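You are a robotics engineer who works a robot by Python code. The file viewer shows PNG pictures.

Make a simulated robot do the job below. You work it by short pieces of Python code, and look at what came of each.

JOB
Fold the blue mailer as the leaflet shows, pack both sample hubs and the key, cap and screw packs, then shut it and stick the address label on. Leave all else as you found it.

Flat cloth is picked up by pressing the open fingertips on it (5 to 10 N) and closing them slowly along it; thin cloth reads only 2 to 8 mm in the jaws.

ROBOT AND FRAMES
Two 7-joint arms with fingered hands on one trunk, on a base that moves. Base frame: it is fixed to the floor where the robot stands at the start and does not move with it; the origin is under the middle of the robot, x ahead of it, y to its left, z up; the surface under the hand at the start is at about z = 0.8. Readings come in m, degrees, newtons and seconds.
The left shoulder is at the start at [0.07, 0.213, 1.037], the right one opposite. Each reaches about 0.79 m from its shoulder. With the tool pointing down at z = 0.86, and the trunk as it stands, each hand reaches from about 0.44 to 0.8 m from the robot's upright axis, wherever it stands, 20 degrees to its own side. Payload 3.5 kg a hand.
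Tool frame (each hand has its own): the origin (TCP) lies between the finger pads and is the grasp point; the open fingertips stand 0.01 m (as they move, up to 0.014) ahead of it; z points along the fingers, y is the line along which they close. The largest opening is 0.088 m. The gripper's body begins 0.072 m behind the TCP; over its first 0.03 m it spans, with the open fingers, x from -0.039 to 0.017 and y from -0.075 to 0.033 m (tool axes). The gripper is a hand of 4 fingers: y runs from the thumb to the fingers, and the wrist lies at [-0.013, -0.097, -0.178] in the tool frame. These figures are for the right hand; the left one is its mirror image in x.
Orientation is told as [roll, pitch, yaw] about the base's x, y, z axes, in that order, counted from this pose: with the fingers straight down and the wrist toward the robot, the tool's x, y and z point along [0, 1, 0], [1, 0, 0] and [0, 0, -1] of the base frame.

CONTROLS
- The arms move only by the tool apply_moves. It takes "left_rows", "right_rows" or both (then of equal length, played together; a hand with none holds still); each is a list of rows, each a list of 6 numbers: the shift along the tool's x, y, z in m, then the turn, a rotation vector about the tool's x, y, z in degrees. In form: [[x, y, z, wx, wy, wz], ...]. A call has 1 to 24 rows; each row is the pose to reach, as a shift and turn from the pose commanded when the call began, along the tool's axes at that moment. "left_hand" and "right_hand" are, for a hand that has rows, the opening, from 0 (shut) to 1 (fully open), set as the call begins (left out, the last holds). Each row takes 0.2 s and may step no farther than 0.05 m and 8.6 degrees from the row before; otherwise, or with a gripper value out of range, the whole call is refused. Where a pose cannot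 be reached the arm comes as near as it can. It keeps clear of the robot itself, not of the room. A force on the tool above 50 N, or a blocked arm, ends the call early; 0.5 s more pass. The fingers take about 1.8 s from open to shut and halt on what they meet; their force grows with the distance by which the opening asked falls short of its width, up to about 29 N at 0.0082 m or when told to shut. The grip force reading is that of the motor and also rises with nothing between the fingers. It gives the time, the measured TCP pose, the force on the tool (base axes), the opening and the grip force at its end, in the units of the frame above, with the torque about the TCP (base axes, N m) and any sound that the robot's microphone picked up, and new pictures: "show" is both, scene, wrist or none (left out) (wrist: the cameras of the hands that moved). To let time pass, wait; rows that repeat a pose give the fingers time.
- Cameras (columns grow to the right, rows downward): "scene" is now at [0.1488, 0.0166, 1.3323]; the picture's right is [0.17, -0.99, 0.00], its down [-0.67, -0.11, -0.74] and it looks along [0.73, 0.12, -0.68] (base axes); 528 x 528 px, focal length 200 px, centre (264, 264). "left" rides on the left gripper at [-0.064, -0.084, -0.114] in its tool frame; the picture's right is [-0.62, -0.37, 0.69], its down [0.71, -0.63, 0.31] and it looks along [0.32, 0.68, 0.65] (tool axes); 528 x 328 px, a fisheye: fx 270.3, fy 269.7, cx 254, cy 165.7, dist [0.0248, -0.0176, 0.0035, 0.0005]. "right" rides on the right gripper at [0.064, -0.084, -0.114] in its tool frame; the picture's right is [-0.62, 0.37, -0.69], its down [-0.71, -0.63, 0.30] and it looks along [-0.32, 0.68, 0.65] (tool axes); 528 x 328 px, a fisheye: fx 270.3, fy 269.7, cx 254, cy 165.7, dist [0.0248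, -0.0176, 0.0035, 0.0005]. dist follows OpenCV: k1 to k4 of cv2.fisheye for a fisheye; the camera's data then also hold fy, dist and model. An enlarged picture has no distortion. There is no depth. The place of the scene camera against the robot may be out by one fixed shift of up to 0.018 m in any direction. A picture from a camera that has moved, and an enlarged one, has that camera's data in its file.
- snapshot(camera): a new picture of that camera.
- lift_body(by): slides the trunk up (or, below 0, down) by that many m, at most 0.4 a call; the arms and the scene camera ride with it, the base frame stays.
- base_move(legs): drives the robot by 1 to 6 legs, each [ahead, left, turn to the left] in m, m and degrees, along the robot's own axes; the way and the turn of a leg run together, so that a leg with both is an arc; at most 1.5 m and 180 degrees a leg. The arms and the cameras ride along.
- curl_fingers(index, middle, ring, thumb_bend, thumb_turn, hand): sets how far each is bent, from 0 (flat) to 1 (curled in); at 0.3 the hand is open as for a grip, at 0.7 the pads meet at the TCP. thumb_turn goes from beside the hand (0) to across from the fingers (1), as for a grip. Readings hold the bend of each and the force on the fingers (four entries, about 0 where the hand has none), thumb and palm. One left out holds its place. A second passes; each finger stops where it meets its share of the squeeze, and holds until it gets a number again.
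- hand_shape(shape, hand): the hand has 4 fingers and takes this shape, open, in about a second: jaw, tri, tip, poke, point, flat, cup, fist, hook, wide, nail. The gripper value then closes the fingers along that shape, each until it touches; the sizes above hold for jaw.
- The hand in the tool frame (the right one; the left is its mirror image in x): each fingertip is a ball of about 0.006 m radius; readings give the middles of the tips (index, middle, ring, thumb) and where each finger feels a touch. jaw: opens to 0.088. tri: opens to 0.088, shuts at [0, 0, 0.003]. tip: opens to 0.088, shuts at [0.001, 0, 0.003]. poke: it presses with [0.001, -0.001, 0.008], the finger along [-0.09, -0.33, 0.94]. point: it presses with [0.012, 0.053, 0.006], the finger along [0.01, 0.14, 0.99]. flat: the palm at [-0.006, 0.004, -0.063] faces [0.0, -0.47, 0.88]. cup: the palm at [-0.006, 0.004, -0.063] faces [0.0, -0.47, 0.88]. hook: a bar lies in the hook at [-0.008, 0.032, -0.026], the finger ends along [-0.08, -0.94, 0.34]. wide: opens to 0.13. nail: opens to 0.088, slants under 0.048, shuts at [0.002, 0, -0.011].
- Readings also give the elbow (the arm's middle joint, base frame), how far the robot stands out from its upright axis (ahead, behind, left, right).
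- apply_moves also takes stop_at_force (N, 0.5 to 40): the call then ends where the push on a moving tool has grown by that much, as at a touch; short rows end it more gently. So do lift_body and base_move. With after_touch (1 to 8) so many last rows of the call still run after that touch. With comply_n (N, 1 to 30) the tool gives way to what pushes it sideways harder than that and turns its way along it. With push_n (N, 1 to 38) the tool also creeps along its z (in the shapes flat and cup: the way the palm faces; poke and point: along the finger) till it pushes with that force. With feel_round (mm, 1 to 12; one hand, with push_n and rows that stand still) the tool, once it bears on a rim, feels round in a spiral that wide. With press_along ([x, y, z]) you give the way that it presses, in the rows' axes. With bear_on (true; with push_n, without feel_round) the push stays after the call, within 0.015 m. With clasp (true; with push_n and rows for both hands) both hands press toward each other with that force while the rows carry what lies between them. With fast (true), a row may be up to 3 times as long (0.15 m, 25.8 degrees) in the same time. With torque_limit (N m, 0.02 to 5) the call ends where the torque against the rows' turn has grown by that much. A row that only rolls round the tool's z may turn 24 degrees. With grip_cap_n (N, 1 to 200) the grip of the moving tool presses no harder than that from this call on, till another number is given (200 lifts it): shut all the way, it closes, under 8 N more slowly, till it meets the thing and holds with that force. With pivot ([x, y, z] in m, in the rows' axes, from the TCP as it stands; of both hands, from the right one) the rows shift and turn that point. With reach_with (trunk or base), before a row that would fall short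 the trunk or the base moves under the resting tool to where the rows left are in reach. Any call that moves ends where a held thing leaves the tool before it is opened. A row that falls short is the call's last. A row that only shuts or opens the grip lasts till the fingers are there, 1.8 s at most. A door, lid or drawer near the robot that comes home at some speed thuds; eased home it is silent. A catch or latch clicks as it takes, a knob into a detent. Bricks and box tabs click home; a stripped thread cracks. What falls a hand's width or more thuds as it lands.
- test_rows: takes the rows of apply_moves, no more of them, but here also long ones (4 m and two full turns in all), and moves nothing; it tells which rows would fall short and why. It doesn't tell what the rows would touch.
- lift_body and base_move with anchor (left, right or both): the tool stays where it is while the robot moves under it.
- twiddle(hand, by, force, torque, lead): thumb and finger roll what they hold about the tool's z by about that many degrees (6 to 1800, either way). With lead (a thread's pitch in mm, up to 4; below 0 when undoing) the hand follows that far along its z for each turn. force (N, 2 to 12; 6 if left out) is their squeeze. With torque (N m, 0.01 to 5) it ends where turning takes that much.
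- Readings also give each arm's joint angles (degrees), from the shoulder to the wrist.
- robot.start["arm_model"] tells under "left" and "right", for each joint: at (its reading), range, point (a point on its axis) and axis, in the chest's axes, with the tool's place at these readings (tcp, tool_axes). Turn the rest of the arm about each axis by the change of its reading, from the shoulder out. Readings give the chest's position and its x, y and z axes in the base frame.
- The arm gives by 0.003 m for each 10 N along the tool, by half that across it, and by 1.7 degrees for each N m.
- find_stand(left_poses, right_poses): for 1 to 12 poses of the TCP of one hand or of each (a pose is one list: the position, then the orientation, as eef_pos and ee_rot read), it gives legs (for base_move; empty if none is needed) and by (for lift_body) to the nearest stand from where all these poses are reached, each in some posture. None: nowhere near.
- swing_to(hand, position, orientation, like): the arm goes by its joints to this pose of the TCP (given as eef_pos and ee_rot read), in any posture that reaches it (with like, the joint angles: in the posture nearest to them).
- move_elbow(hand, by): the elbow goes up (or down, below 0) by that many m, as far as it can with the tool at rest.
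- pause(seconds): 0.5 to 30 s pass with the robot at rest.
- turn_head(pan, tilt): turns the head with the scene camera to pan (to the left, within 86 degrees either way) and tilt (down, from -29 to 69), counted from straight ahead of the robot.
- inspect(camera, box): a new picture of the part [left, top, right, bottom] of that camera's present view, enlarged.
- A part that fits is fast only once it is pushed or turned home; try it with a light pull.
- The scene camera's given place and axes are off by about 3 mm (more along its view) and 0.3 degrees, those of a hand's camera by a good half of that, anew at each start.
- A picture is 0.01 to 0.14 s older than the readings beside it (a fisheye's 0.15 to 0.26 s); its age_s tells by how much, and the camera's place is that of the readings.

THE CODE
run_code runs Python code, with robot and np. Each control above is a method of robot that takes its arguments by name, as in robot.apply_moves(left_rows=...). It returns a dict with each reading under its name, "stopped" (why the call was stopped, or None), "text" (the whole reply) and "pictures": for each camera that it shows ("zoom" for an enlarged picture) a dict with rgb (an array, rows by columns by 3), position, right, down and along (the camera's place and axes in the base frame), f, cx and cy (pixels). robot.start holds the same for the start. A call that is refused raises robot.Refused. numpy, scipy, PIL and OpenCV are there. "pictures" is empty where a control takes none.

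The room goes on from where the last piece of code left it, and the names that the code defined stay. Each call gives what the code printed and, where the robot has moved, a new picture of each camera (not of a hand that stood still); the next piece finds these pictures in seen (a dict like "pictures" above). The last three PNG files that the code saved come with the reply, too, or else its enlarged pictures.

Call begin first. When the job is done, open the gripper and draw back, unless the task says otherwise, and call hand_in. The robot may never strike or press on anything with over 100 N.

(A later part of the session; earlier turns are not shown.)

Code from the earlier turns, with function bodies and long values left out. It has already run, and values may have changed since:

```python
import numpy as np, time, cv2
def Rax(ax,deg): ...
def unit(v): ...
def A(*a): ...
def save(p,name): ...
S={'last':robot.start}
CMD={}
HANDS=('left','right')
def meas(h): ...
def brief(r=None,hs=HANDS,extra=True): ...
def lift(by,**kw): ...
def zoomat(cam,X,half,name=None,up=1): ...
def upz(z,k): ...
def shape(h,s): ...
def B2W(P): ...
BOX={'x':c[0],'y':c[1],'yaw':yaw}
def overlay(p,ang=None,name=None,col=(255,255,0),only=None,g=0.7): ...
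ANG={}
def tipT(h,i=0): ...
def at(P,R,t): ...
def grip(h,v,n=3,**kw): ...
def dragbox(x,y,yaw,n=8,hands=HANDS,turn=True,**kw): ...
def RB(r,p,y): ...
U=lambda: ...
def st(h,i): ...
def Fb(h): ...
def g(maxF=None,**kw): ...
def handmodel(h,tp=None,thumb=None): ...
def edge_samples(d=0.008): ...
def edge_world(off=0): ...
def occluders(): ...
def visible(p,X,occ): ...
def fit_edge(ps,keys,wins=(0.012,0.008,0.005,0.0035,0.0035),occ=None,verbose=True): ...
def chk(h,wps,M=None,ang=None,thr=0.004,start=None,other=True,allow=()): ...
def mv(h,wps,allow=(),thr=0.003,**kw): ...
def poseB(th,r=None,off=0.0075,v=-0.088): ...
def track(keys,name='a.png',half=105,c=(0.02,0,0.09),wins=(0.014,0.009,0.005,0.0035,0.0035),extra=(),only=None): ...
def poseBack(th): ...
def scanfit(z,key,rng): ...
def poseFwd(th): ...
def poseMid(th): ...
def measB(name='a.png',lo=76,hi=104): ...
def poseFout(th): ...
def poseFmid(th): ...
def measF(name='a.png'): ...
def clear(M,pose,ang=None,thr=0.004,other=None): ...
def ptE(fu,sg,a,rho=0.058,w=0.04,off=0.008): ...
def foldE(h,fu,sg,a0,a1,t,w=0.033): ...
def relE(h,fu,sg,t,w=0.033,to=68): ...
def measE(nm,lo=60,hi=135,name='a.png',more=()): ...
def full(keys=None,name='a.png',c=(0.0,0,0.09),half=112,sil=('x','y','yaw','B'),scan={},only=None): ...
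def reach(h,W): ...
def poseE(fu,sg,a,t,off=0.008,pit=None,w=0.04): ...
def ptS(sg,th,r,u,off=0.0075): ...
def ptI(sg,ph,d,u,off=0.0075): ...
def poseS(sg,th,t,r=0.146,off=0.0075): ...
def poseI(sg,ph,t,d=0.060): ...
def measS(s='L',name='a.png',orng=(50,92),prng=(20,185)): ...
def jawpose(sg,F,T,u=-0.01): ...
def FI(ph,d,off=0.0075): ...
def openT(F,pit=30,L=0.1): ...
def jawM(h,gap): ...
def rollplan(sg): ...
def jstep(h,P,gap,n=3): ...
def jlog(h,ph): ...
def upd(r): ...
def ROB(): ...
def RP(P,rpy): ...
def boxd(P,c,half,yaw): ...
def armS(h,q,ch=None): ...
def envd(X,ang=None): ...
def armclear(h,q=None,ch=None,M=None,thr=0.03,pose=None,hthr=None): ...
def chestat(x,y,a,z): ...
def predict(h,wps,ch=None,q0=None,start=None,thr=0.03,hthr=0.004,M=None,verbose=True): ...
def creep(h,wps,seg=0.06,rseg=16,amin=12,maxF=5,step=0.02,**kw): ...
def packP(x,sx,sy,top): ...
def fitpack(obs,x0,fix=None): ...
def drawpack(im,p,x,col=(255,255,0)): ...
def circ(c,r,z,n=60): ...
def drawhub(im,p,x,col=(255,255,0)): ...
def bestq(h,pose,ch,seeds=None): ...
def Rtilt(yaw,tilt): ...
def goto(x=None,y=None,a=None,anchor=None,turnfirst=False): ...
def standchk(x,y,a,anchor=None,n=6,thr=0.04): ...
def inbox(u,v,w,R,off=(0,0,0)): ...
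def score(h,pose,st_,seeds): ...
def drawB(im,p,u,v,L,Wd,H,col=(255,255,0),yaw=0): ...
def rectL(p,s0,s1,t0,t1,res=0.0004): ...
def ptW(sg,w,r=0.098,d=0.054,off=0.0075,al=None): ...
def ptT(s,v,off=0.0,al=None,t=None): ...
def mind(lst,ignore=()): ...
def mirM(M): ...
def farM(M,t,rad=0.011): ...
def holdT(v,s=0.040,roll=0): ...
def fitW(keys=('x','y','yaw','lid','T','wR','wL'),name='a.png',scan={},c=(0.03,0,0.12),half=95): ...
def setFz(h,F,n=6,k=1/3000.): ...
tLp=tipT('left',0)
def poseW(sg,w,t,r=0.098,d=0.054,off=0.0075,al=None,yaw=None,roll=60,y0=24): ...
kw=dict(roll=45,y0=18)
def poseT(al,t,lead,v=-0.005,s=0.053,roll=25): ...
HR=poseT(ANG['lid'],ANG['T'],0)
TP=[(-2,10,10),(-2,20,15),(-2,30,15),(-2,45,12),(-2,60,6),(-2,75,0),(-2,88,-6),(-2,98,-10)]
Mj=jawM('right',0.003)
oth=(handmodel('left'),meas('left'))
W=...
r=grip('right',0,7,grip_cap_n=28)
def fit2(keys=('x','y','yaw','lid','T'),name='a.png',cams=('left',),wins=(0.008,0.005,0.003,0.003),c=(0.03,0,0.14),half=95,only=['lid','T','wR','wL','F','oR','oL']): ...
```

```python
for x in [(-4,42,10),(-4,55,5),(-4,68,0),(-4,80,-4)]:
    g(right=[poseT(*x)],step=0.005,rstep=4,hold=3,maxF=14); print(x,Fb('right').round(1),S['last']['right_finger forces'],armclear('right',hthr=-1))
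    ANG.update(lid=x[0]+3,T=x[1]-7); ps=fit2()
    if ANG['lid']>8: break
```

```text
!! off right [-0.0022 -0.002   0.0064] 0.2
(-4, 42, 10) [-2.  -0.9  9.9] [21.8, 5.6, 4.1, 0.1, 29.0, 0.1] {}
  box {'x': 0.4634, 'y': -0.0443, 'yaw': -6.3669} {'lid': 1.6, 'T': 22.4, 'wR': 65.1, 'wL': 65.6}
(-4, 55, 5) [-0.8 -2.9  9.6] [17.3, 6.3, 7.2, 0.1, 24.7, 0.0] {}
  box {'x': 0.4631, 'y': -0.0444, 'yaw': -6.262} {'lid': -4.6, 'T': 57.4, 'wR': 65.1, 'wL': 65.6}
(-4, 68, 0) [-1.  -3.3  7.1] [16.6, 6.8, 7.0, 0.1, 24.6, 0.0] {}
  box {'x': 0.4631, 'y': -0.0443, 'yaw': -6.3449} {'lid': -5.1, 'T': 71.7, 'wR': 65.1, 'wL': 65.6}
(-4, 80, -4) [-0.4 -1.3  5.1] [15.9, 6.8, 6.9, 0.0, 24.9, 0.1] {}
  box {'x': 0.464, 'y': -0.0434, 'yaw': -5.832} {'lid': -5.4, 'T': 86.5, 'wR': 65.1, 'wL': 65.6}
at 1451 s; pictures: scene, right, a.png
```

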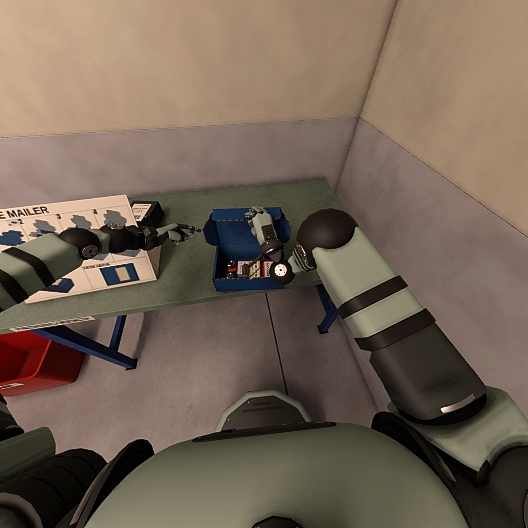

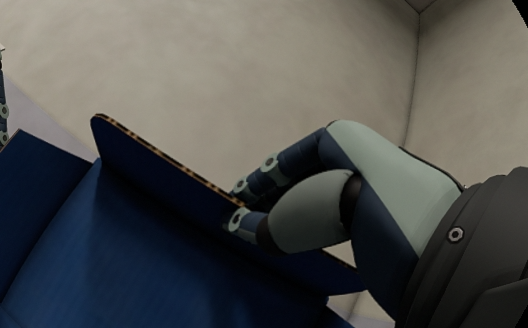

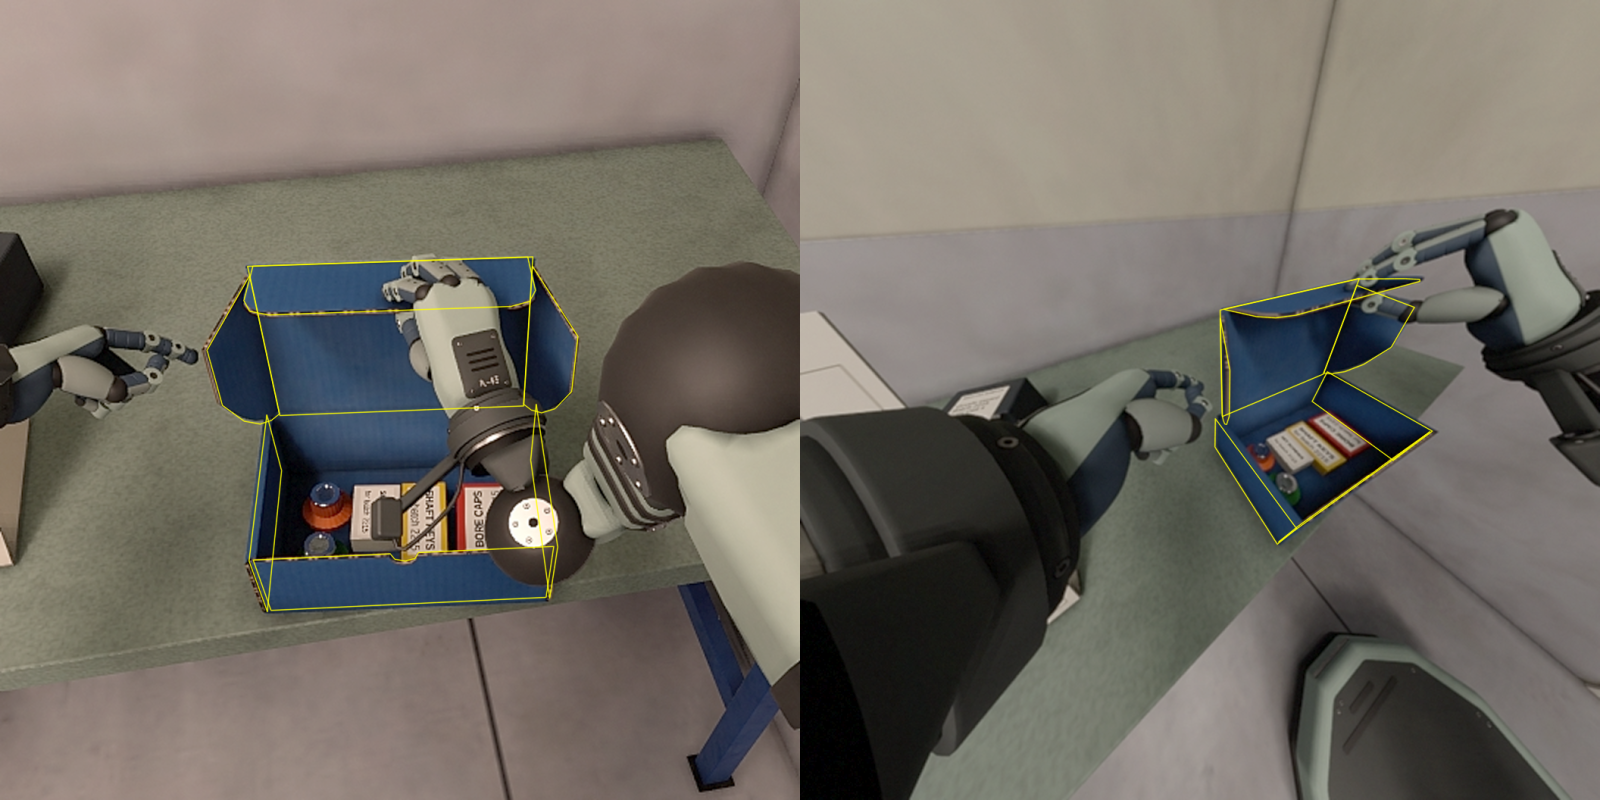

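```python
x=(-4,90,-10); g(right=[poseT(*x)],step=0.005,rstep=4,hold=3,maxF=14); ANG.update(T=96); print(Fb('right').round(1)); ps=fit2(name='b.png')
for x in [(-3.5,78,-8),(-3.5,66,-4),(-3.5,56,0)]:
    g(right=[poseT(*x)],step=0.006,rstep=4,hold=3,maxF=14); print(x,Fb('right').round(1))
ANG.update(lid=-4,T=60); ps=fit2(name=None)
grip('right',0.15,3); grip('right',0.4,3); ps=fit2(wins=(0.012,0.008,0.005,0.003))
```

```text
[-0.3 -2.   7.5]
  box {'x': 0.4644, 'y': -0.0434, 'yaw': -5.7278} {'lid': -5.0, 'T': 94.9, 'wR': 65.1, 'wL': 65.6}
(-3.5, 78, -8) [ 0.  -2.1  6.5]
  !! off right [ 0.003  -0.0008 -0.005 ] 0.6
(-3.5, 66, -4) [ 0.1 -1.1  2.8]
(-3.5, 56, 0) [ 0.2 -0.5  0.5]
  box {'x': 0.4618, 'y': -0.0399, 'yaw': -7.283} {'lid': -4.6, 'T': 61.0, 'wR': 65.1, 'wL': 65.6}
  box {'x': 0.4606, 'y': -0.0395, 'yaw': -7.5604} {'lid': -5.9, 'T': 63.8, 'wR': 65.1, 'wL': 65.6}
at 1462 s; pictures: scene, right, b.png, a.png
```

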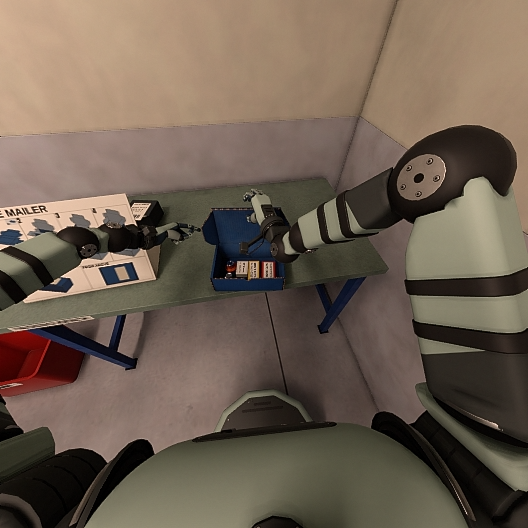

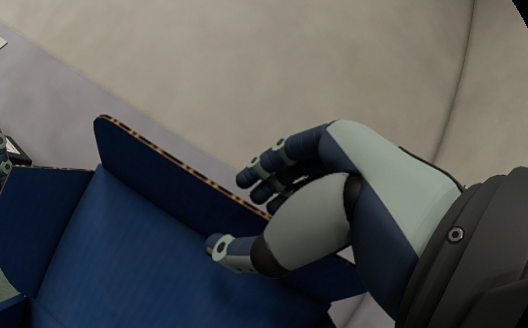

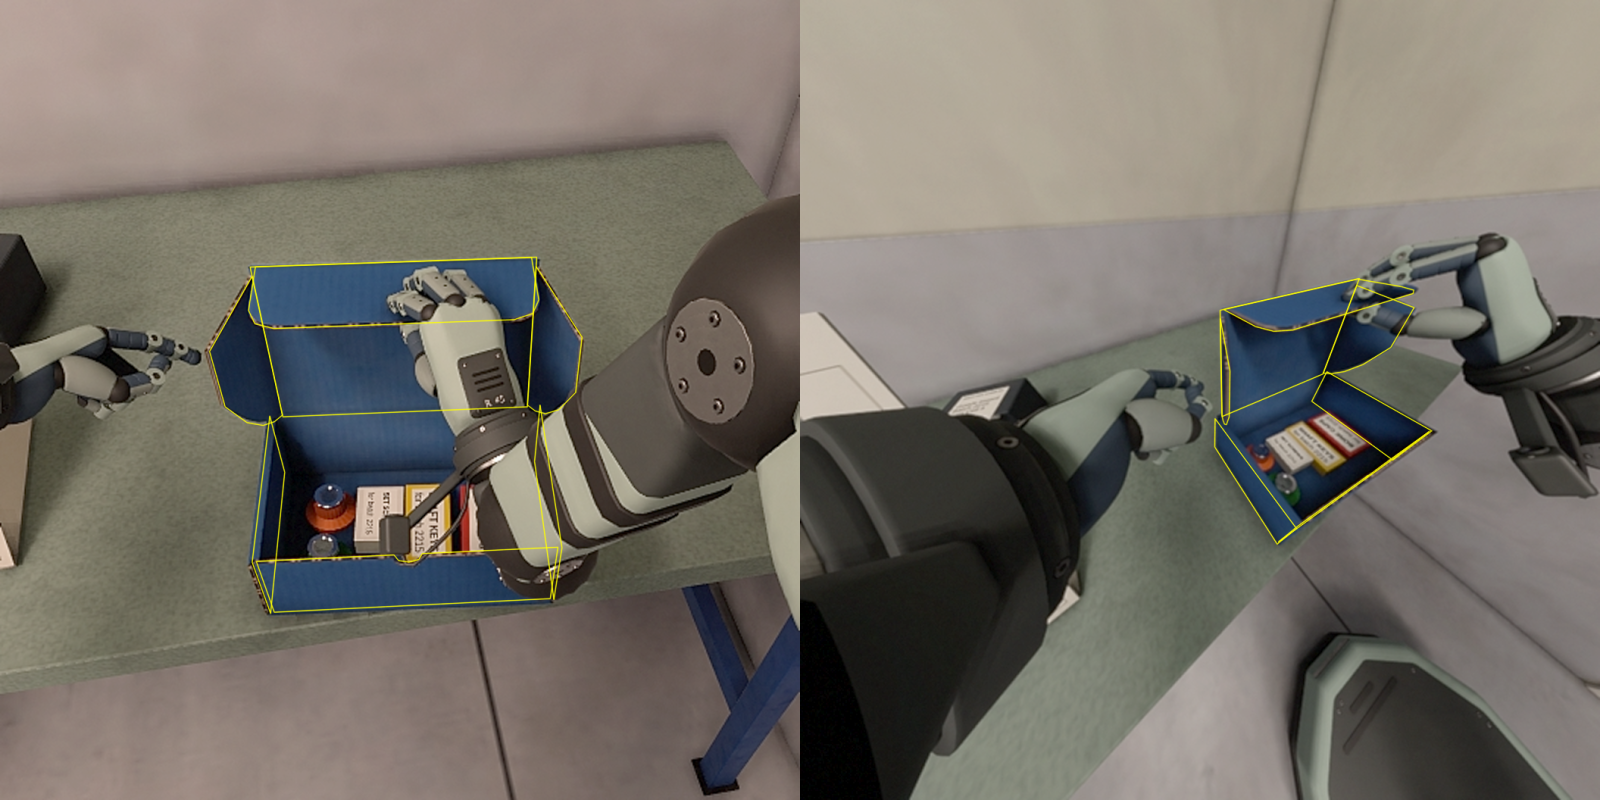

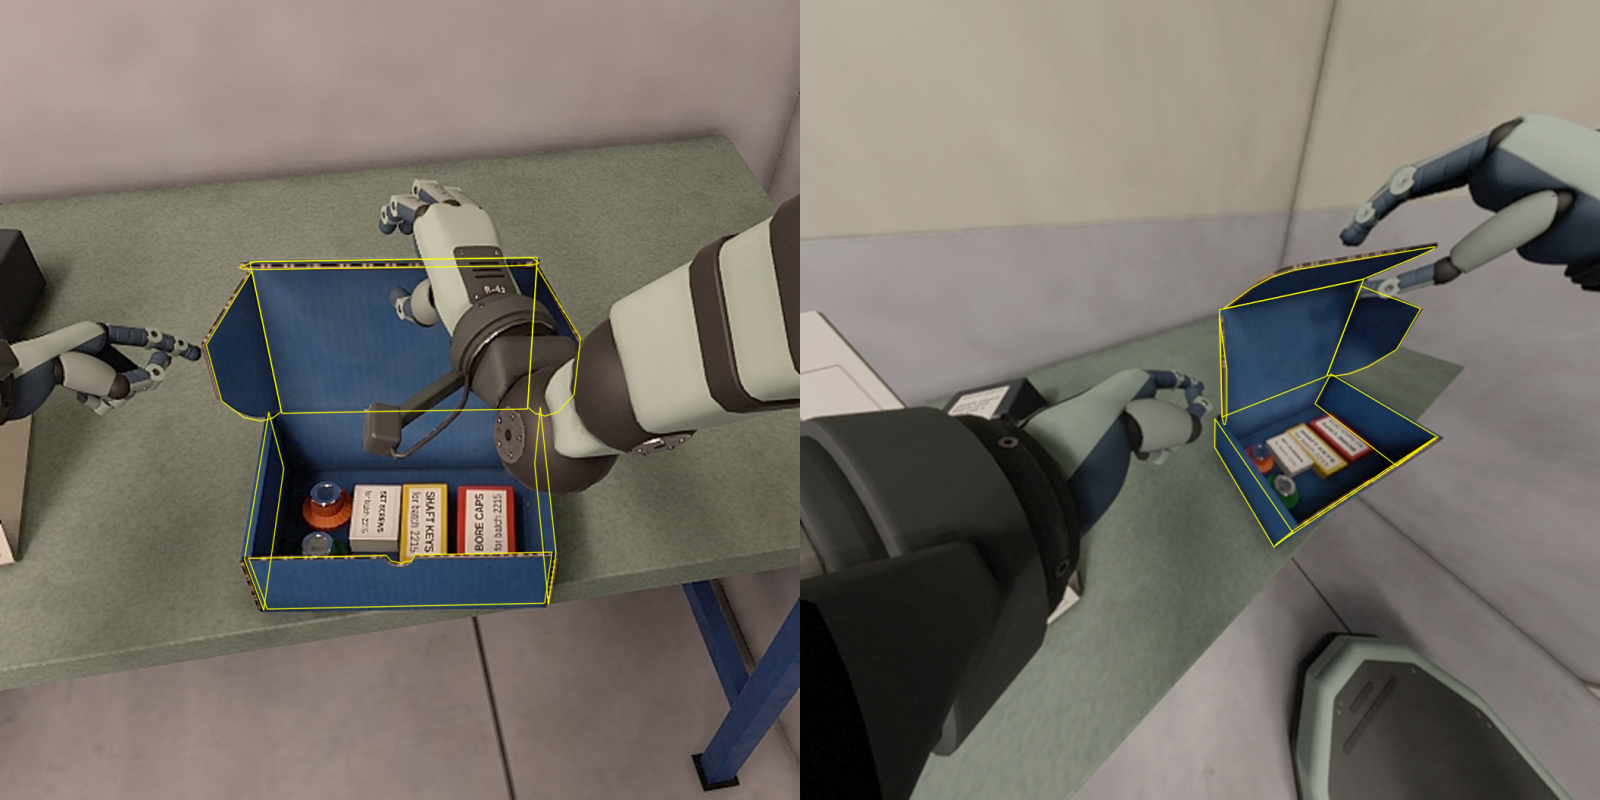

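```python
d=unit(ptT(0.07,0)-ptT(0,0))
mv('right',[(CMD['right'][0]+0.045*d,None)],allow=('-T',),step=0.012)
creep('right',[(B2W([-0.07,-0.13,0.24]),RB(30,-25,0)),(B2W([-0.13,-0.13,0.15]),RB(35,0,0))],seg=0.08,rseg=20,amin=10)
shape('right','point'); tRp=tipT('right',0)
z=fitW()
def poseF(sg,t,u=-0.098,w=0.035): return at(B2W([u,sg*0.085,w]),RB(-sg*35,-5,0),t)
WL=[at(B2W([-0.06,0.2,0.15]),RB(-40,0,0),tLp),poseF(1,tLp,-0.105,0.11),poseF(1,tLp)]; WR=[poseF(-1,tRp,-0.105,0.11),poseF(-1,tRp)]
for hh,W in (('left',WL),('right',WR)): print(chk(hh,W,thr=0.008),reach(hh,W)); predict(hh,W)
```

```text
right at [0.3124, -0.1492, 0.9475] [35.2, 0.5, -7.5] q [144  25   8 136 -12  26  -3] {}
  box {'x': 0.4595, 'y': -0.0381, 'yaw': -8.1413} {'lid': -6.6, 'T': 64.1, 'wR': 64.3, 'wL': 65.7}
{} True
pred left {} ikerr 0.0000 q [ 87  62  52 124  -4  26 -54]
{} True
pred right {} ikerr 0.0000 q [107  23  14 128 -35  51 -31]
at 1470 s; pictures: scene, right, a.png
```

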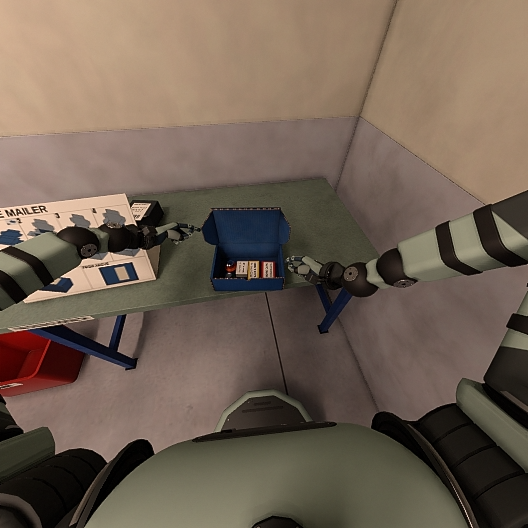

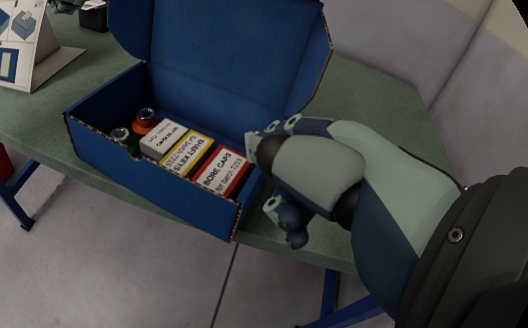

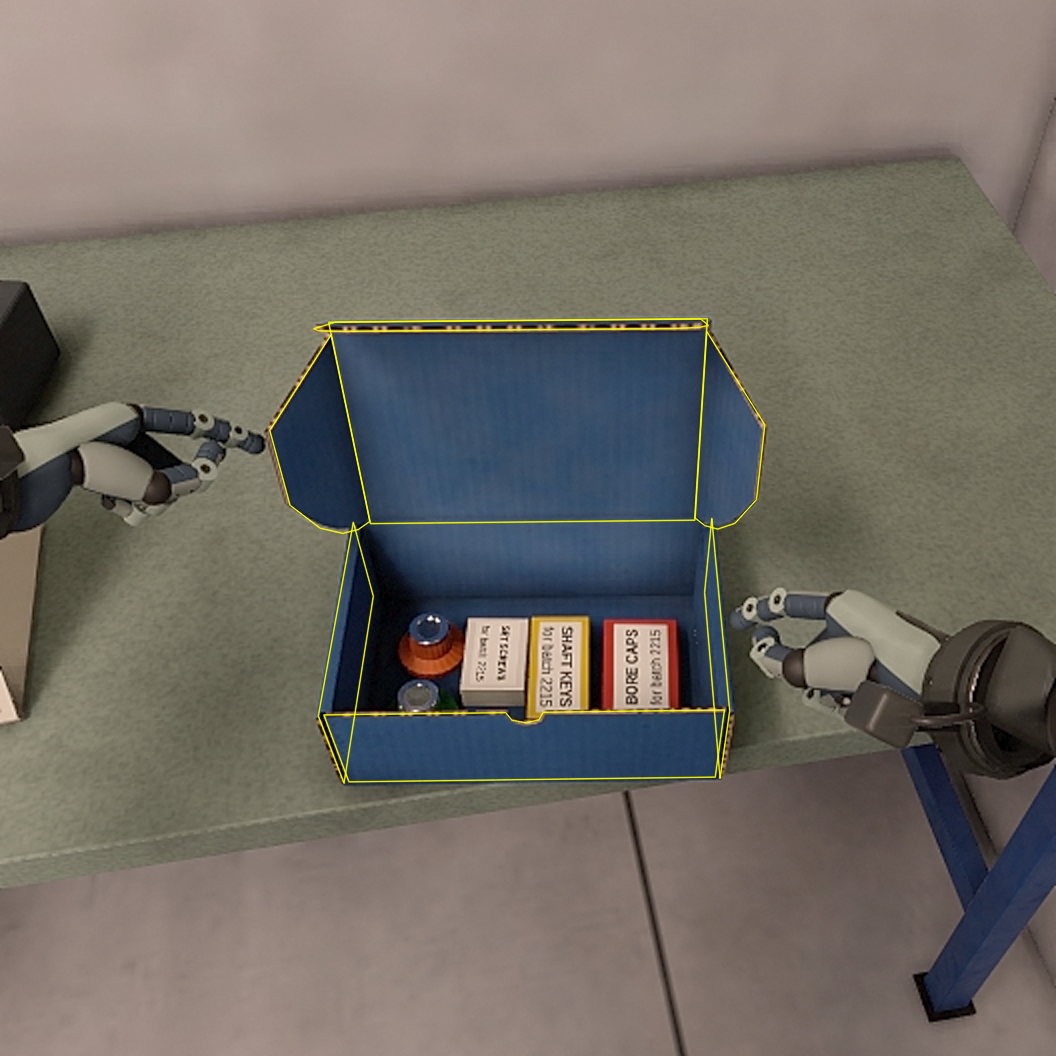

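```python
creep('left',WL[:2],seg=0.1,amin=15); creep('right',WR[:1],seg=0.1,amin=15)
g(left=[WL[2]],right=[WR[1]],step=0.015,maxF=4)
g(left=[poseF(1,tLp,-0.085)],right=[poseF(-1,tRp,-0.085)],step=0.005,hold=2,maxF=4); st('left',0); st('right',0)
r=dragbox(0.503,-0.056,-2.0,n=8,hold=0); st('left',0); st('right',0)
g(left=[poseF(1,tLp,-0.11),poseF(1,tLp,-0.115,0.11)],right=[poseF(-1,tRp,-0.11),poseF(-1,tRp,-0.115,0.11)],step=0.015,maxF=4)
z=fitW()
```

```text
left at [0.3152, 0.0784, 0.8986] [-34.8, -5.1, -8.1] q [104  67  52 134  13  26 -41] {}
right at [0.2873, -0.1081, 0.8973] [35.0, -4.5, -8.2] q [126  22  15 139 -19  50 -13] {}
[-0.0877  0.0847  0.0347] F [ 0.   0.2 -0. ] [0.1, 0.0, 0.0, 0.0, 0.0, 0.0] 
[-0.0898 -0.083   0.0335] F [ 0.2  0.  -0. ] [0.1, 0.0, 0.0, 0.0, 0.0, 0.0] 
L p [0.3684, 0.0427, 0.8213] rot [-35.1, -5.1, -2.2] F [-0.7, -0.7, 0.2] gap 0.0 ff [0.3, 0.0, 0.1, 0.0, 0.0, 0.0] q [87, 51, 55, 117, -2, 33, -43]
R p [0.3574, -0.145, 0.8215] rot [35.1, -4.6, -2.1] F [0.0, 0.0, 0.9] gap 0.0802 ff [0.0, 0.0, 0.0, 0.0, 0.0, 0.0] q [110, 25, 12, 114, -30, 30, -25]
[-0.0857  0.0841  0.0326] F [-0.7 -0.7  0.2] [0.3, 0.0, 0.1, 0.0, 0.0, 0.0] 
[-0.0908 -0.0828  0.032 ] F [0.  0.  0.9] [0.0, 0.0, 0.0, 0.0, 0.0, 0.0] 
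  box {'x': 0.4996, 'y': -0.0488, 'yaw': -2.9389} {'lid': -7.2, 'T': 63.9, 'wR': 64.4, 'wL': 65.8}
at 1485 s; pictures: scene, right, left, a.png
```

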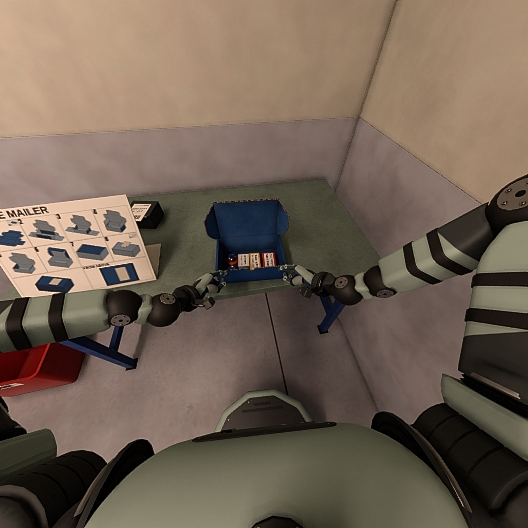

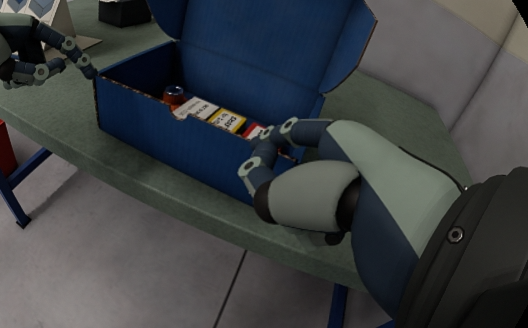

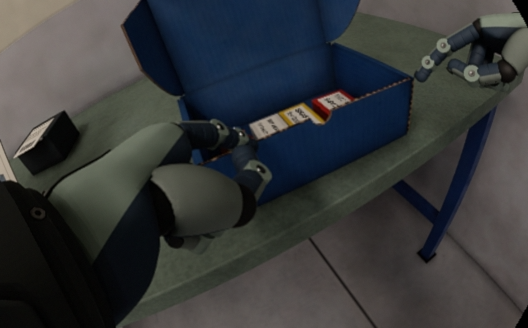

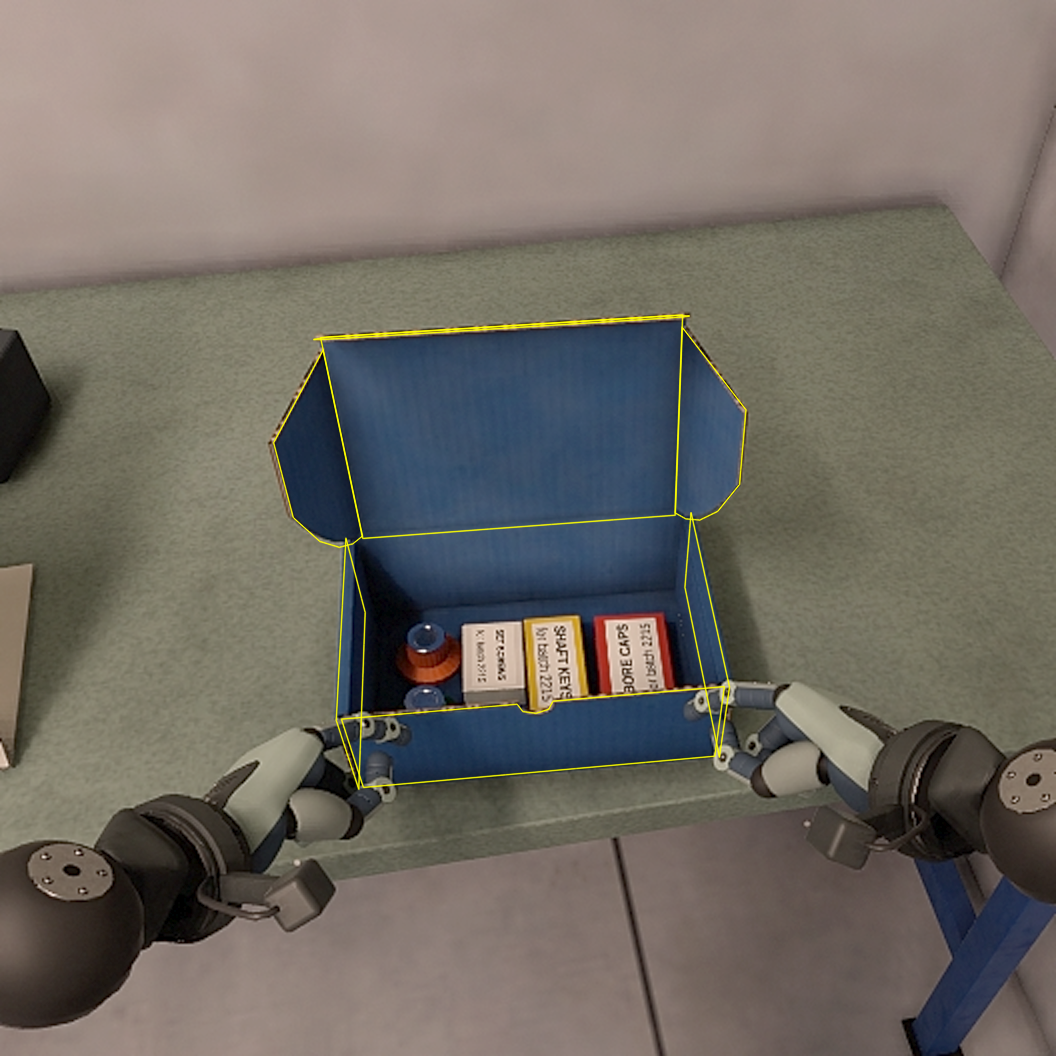

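```python
TT={1:tLp,-1:tRp}; HH={1:'left',-1:'right'}
def poseD(sg,w,al,r=0.108,d=0.032,off=0.0075,gam=18,roll=55): return at(ptW(sg,w,r,d,off,al),RB(-sg*roll,0,sg*gam),TT[sg])
Ms={sg:farM(handmodel(HH[sg]),TT[sg]) for sg in (1,-1)}
for w,al,gam in ((65,-7,0),(80,-7,10),(96,-7,18),(96,15,18),(96,35,18),(96,52,18),(96,52,10)):
    print(w,al,[clear(Ms[sg],poseD(sg,w,al,gam=gam),dict(ANG,wL=w,wR=w,lid=al),0.01,(Ms[-sg],poseD(-sg,w,al,gam=gam))) for sg in (1,-1)])
WD={}
for sg in (1,-1):
    hh=HH[sg]; WD[sg]=[at(B2W([-0.08,sg*0.2,0.17]),RB(-sg*45,0,0),TT[sg]),poseD(sg,65,-7,off=0.06,gam=0),poseD(sg,65,-7,off=0.014,gam=0)]
    W=WD[sg]+[poseD(sg,96,al) for al in (-7,20,52)]
    print(chk(hh,WD[sg],thr=0.006),reach(hh,W)); predict(hh,W,hthr=-1)
```

```text
65 -7 [['index-wL 8', 'thumb-wL -0'], ['index-wR 3', 'thumb-wR 1']]
80 -7 [['index-wL 8', 'thumb-wL 3'], ['index-wR 5', 'thumb-wR 4']]
96 -7 [['index-wL 10', 'thumb-wL 8'], ['index-wR 6', 'thumb-wR 9']]
96 15 [['index-wL 9', 'thumb-wL 10'], ['index-wR 6']]
96 35 [['index-wL 9'], ['index-wR 6']]
96 52 [['thumb-T 7', 'index-wL 9'], ['thumb-T 7', 'index-wR 5']]
96 52 [['index-wL 10'], ['index-wR 7']]
{'thumb-wL': (6, 1.0)} True
pred left {} ikerr 0.0000 q [ 90  57  61 117  -1  31 -21]
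{'index-wR': (3, 1.0), 'thumb-wR': (5, 1.0)} True
pred right {} ikerr 0.0000 q [117  30  17 114 -27  33  -1]
at 1485 s; pictures: scene
```

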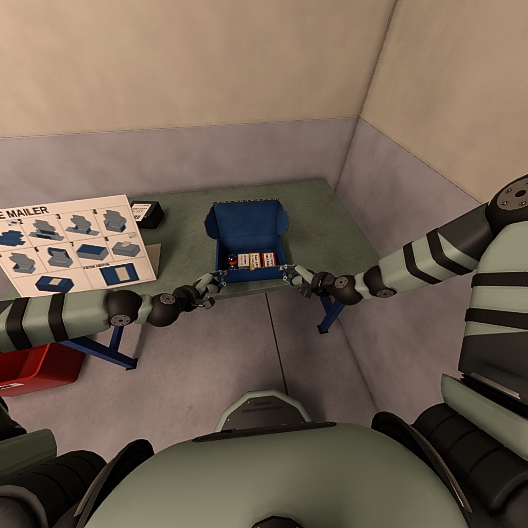

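```python
for sg in (1,-1):
    WD[sg]=[WD[sg][0],poseD(sg,65,-7,off=0.055,gam=-5),poseD(sg,65,-7,off=0.014,gam=-8)]
    creep(HH[sg],WD[sg][:2],seg=0.1,amin=20)
g(left=[WD[1][2]],right=[WD[-1][2]],step=0.012,hold=2,maxF=4)
TT={1:tipT('left',0),-1:tipT('right',0)}
for w,gam in ((72,-3),(84,6),(95,15)):
    g(left=[poseD(1,w,-6,gam=gam)],right=[poseD(-1,w,-6,gam=gam)],step=0.004,rstep=4,hold=3,maxF=8); print(w); st('left',0); st('right',0)
ANG.update(wL=94,wR=94,lid=-6)
def fit3(keys=('x','y','yaw','lid','T','wL','wR'),name='a.png',wins=(0.008,0.005,0.003,0.003),c=(0.02,0,0.11),half=85,only=['lid','T','wR','wL','F','oR','oL']):
    z=zoomat('scene',B2W(c),half,up=2); ps=[z]+[upz(zoomat(h,B2W(c),164),2) for h in HANDS]
    fit_edge(ps,keys,wins=wins,verbose=False)
    print('  box',{k:round(float(v),4) for k,v in BOX.items()},{k:round(float(ANG[k]),1) for k in ('F','B','lid','T','wR','wL')})
    if name:
        ims=[overlay(p,only=only) for p in ps]; save(ims[0],name); save(np.hstack([cv2.resize(i,(800,800),interpolation=cv2.INTER_AREA) for i in ims[1:]]),'w_'+name)
    return ps
ps=fit3()
```

```text
left at [0.5403, 0.1319, 0.976] [-54.9, -0.2, -8.0] q [ 98  48  64  70   7 -31 -25] {}
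right at [0.5181, -0.2329, 0.9745] [55.2, 0.2, 2.3] q [108  32  22  63 -35 -28   8] {}
72
[0.0579 0.1251 0.19  ] F [ 0.1  1.  -0.2] [0.9, 0.1, 0.0, 0.0, 0.0, 0.0]  [[-0.0139, 0.0501, 0.0036], -, -, -]
[ 0.0606 -0.1254  0.186 ] F [ 0.1 -0.7 -0.2] [0.6, 0.0, 0.0, 0.0, 0.1, 0.0]  [[0.0142, 0.0523, 0.0035], -, -, -]
84
[0.0572 0.1204 0.1891] F [ 0.4  1.3 -0.2] [1.2, 0.0, 0.0, 0.0, 0.1, 0.0]  [[-0.0142, 0.0527, 0.0037], -, -, -]
[ 0.0564 -0.12    0.186 ] F [ 0.3 -1.7 -0.2] [1.2, 0.1, 0.1, 0.0, 0.0, 0.0]  [[0.0151, 0.0542, 0.004], -, -, -]
95
[0.0573 0.1125 0.1888] F [-0.1  2.3 -0.7] [2.4, 0.0, 0.1, 0.0, 0.0, 0.0]  [[-0.0144, 0.0541, 0.0046], -, -, -]
[ 0.0545 -0.1151  0.187 ] F [ 0.2 -2.  -0.1] [2.2, 0.1, 0.0, 0.0, 0.0, 0.0]  [[0.0159, 0.0536, 0.0035], -, -, -]
  box {'x': 0.5006, 'y': -0.0493, 'yaw': -2.6828} {'F': 90.0, 'B': 90.0, 'lid': -6.0, 'T': 63.6, 'wR': 92.6, 'wL': 94.4}
at 1503 s; pictures: scene, right, left, a.png, w_a.png
```

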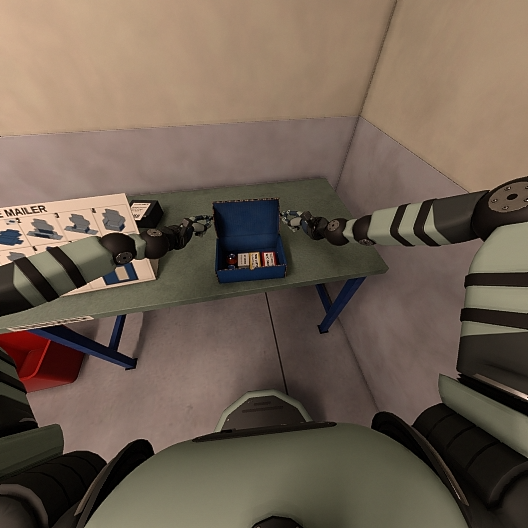

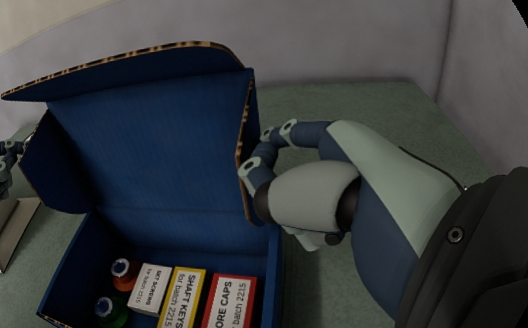

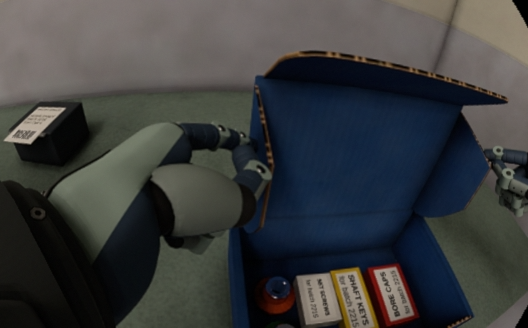

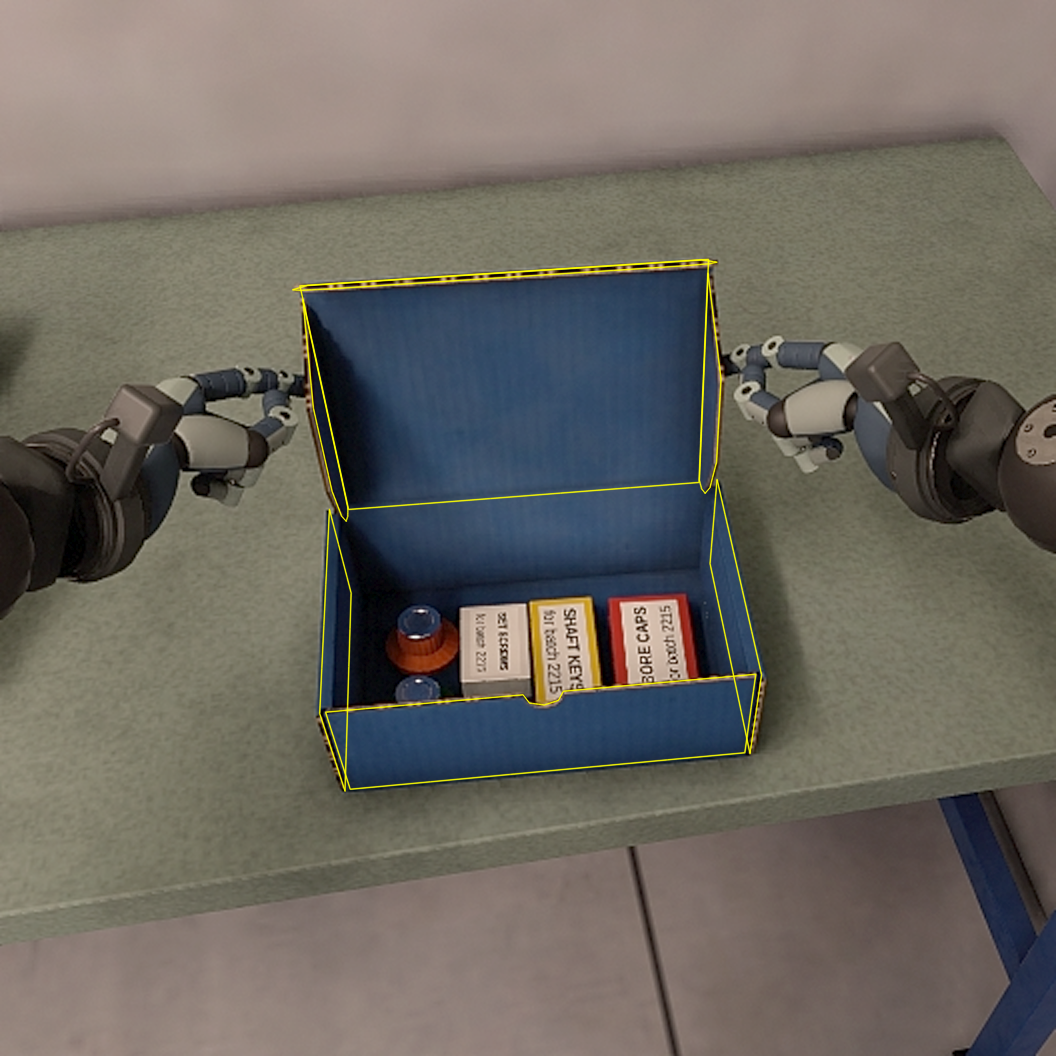

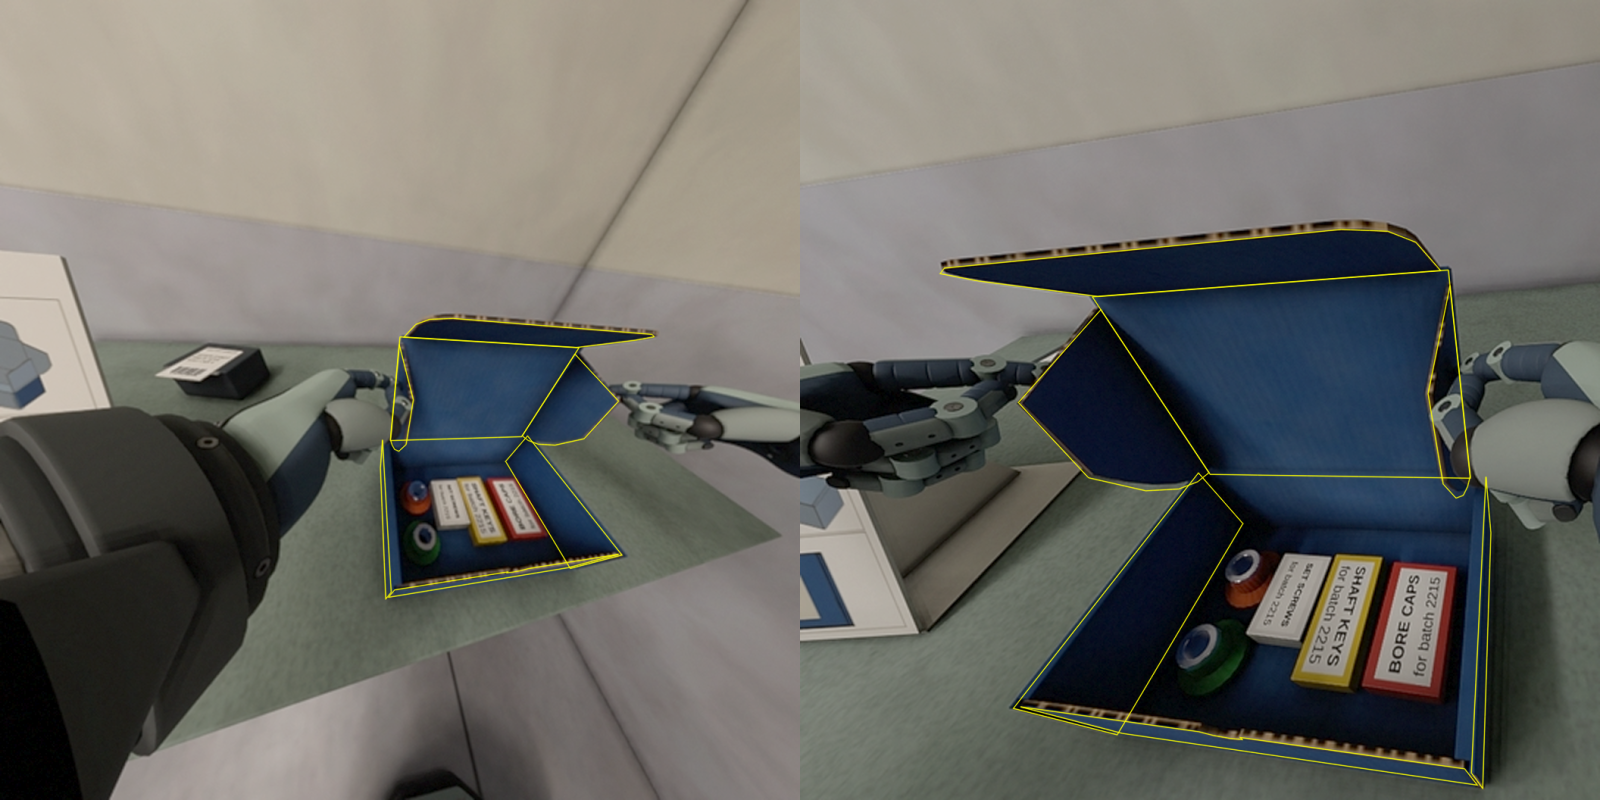

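```python
def carry(dal,dr=0.0,dv=0.0):
    hp=B2W([0.077,0,0.0785]); ax=U()@A(0,-1,0); W={}
    for sg in (1,-1):
        hh=HH[sg]; t0=CMD[hh][0]+CMD[hh][1]@TT[sg]; rad=(t0-hp)-ax*((t0-hp)@ax); n=max(1,int(abs(dal)/3)); W[hh]=[]
        for i in range(1,n+1):
            f=i/n; t=t0-rad+Rax(ax,dal*f+1e-9)@(rad*(1+dr*f/np.linalg.norm(rad)))+U()@A(0,-sg*dv*f,0); W[hh].append(at(t,CMD[hh][1],TT[sg]))
    g(**W,step=0.006,hold=3,maxF=8); st('left',0); st('right',0); ANG['lid']+=dal
carry(0,0,0.001)
for dal in (8,8,8):
    a0=ANG['lid']; carry(dal,-0.0007); ps=fit3(keys=('x','y','yaw','lid','wL','wR'))
    if ANG['lid']<a0+dal-4: print('lags'); break
```

```text
[0.055  0.1116 0.189 ] F [-0.3  2.5 -0.5] [2.3, 0.0, 0.0, 0.1, 0.0, 0.0]  [[-0.0145, 0.0545, 0.0043], -, -, -]
[ 0.0531 -0.1146  0.1858] F [ 0.8 -2.2 -0.5] [2.4, 0.0, 0.1, 0.0, 0.1, 0.1]  [[0.016, 0.0561, 0.004], -, -, -]
[0.038  0.112  0.1855] F [-0.2  1.7  0.9] [1.4, 0.1, 0.1, 0.0, 0.0, 0.1]  [[-0.0139, 0.0522, 0.0037], -, -, -]
[ 0.0385 -0.1132  0.1828] F [ 0.6 -1.9  0.2] [1.4, 0.0, 0.0, 0.1, 0.0, 0.1]  [[0.0162, 0.0553, 0.0043], -, -, -]
  box {'x': 0.4998, 'y': -0.0495, 'yaw': -2.7058} {'F': 90.0, 'B': 90.0, 'lid': 0.8, 'T': 63.6, 'wR': 96.4, 'wL': 96.6}
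[0.0262 0.1113 0.1792] F [0.5 1.6 0.5] [1.3, 0.0, 0.1, 0.0, 0.0, 0.0]  [[-0.0152, 0.0539, 0.0041], -, -, -]
[ 0.026  -0.113   0.1753] F [ 0.2 -1.2  0.5] [1.0, 0.1, 0.1, 0.0, 0.0, 0.0]  [[0.0157, 0.0538, 0.0039], -, -, -]
  box {'x': 0.5007, 'y': -0.0493, 'yaw': -2.7177} {'F': 90.0, 'B': 90.0, 'lid': 7.6, 'T': 63.6, 'wR': 95.2, 'wL': 94.5}
[0.0133 0.1127 0.1711] F [-0.   1.   0.4] [1.0, 0.0, 0.0, 0.0, 0.1, 0.0]  [[-0.0138, 0.0521, 0.0043], -, -, -]
[ 0.0103 -0.1131  0.167 ] F [ 0.  -1.2  0.3] [0.7, 0.1, 0.0, 0.0, 0.0, 0.0]  [[0.0145, 0.051, 0.0043], -, -, -]
  box {'x': 0.5002, 'y': -0.0494, 'yaw': -2.8961} {'F': 90.0, 'B': 90.0, 'lid': 14.2, 'T': 63.6, 'wR': 95.9, 'wL': 95.2}
at 1510 s; pictures: scene, right, left, a.png, w_a.png
```

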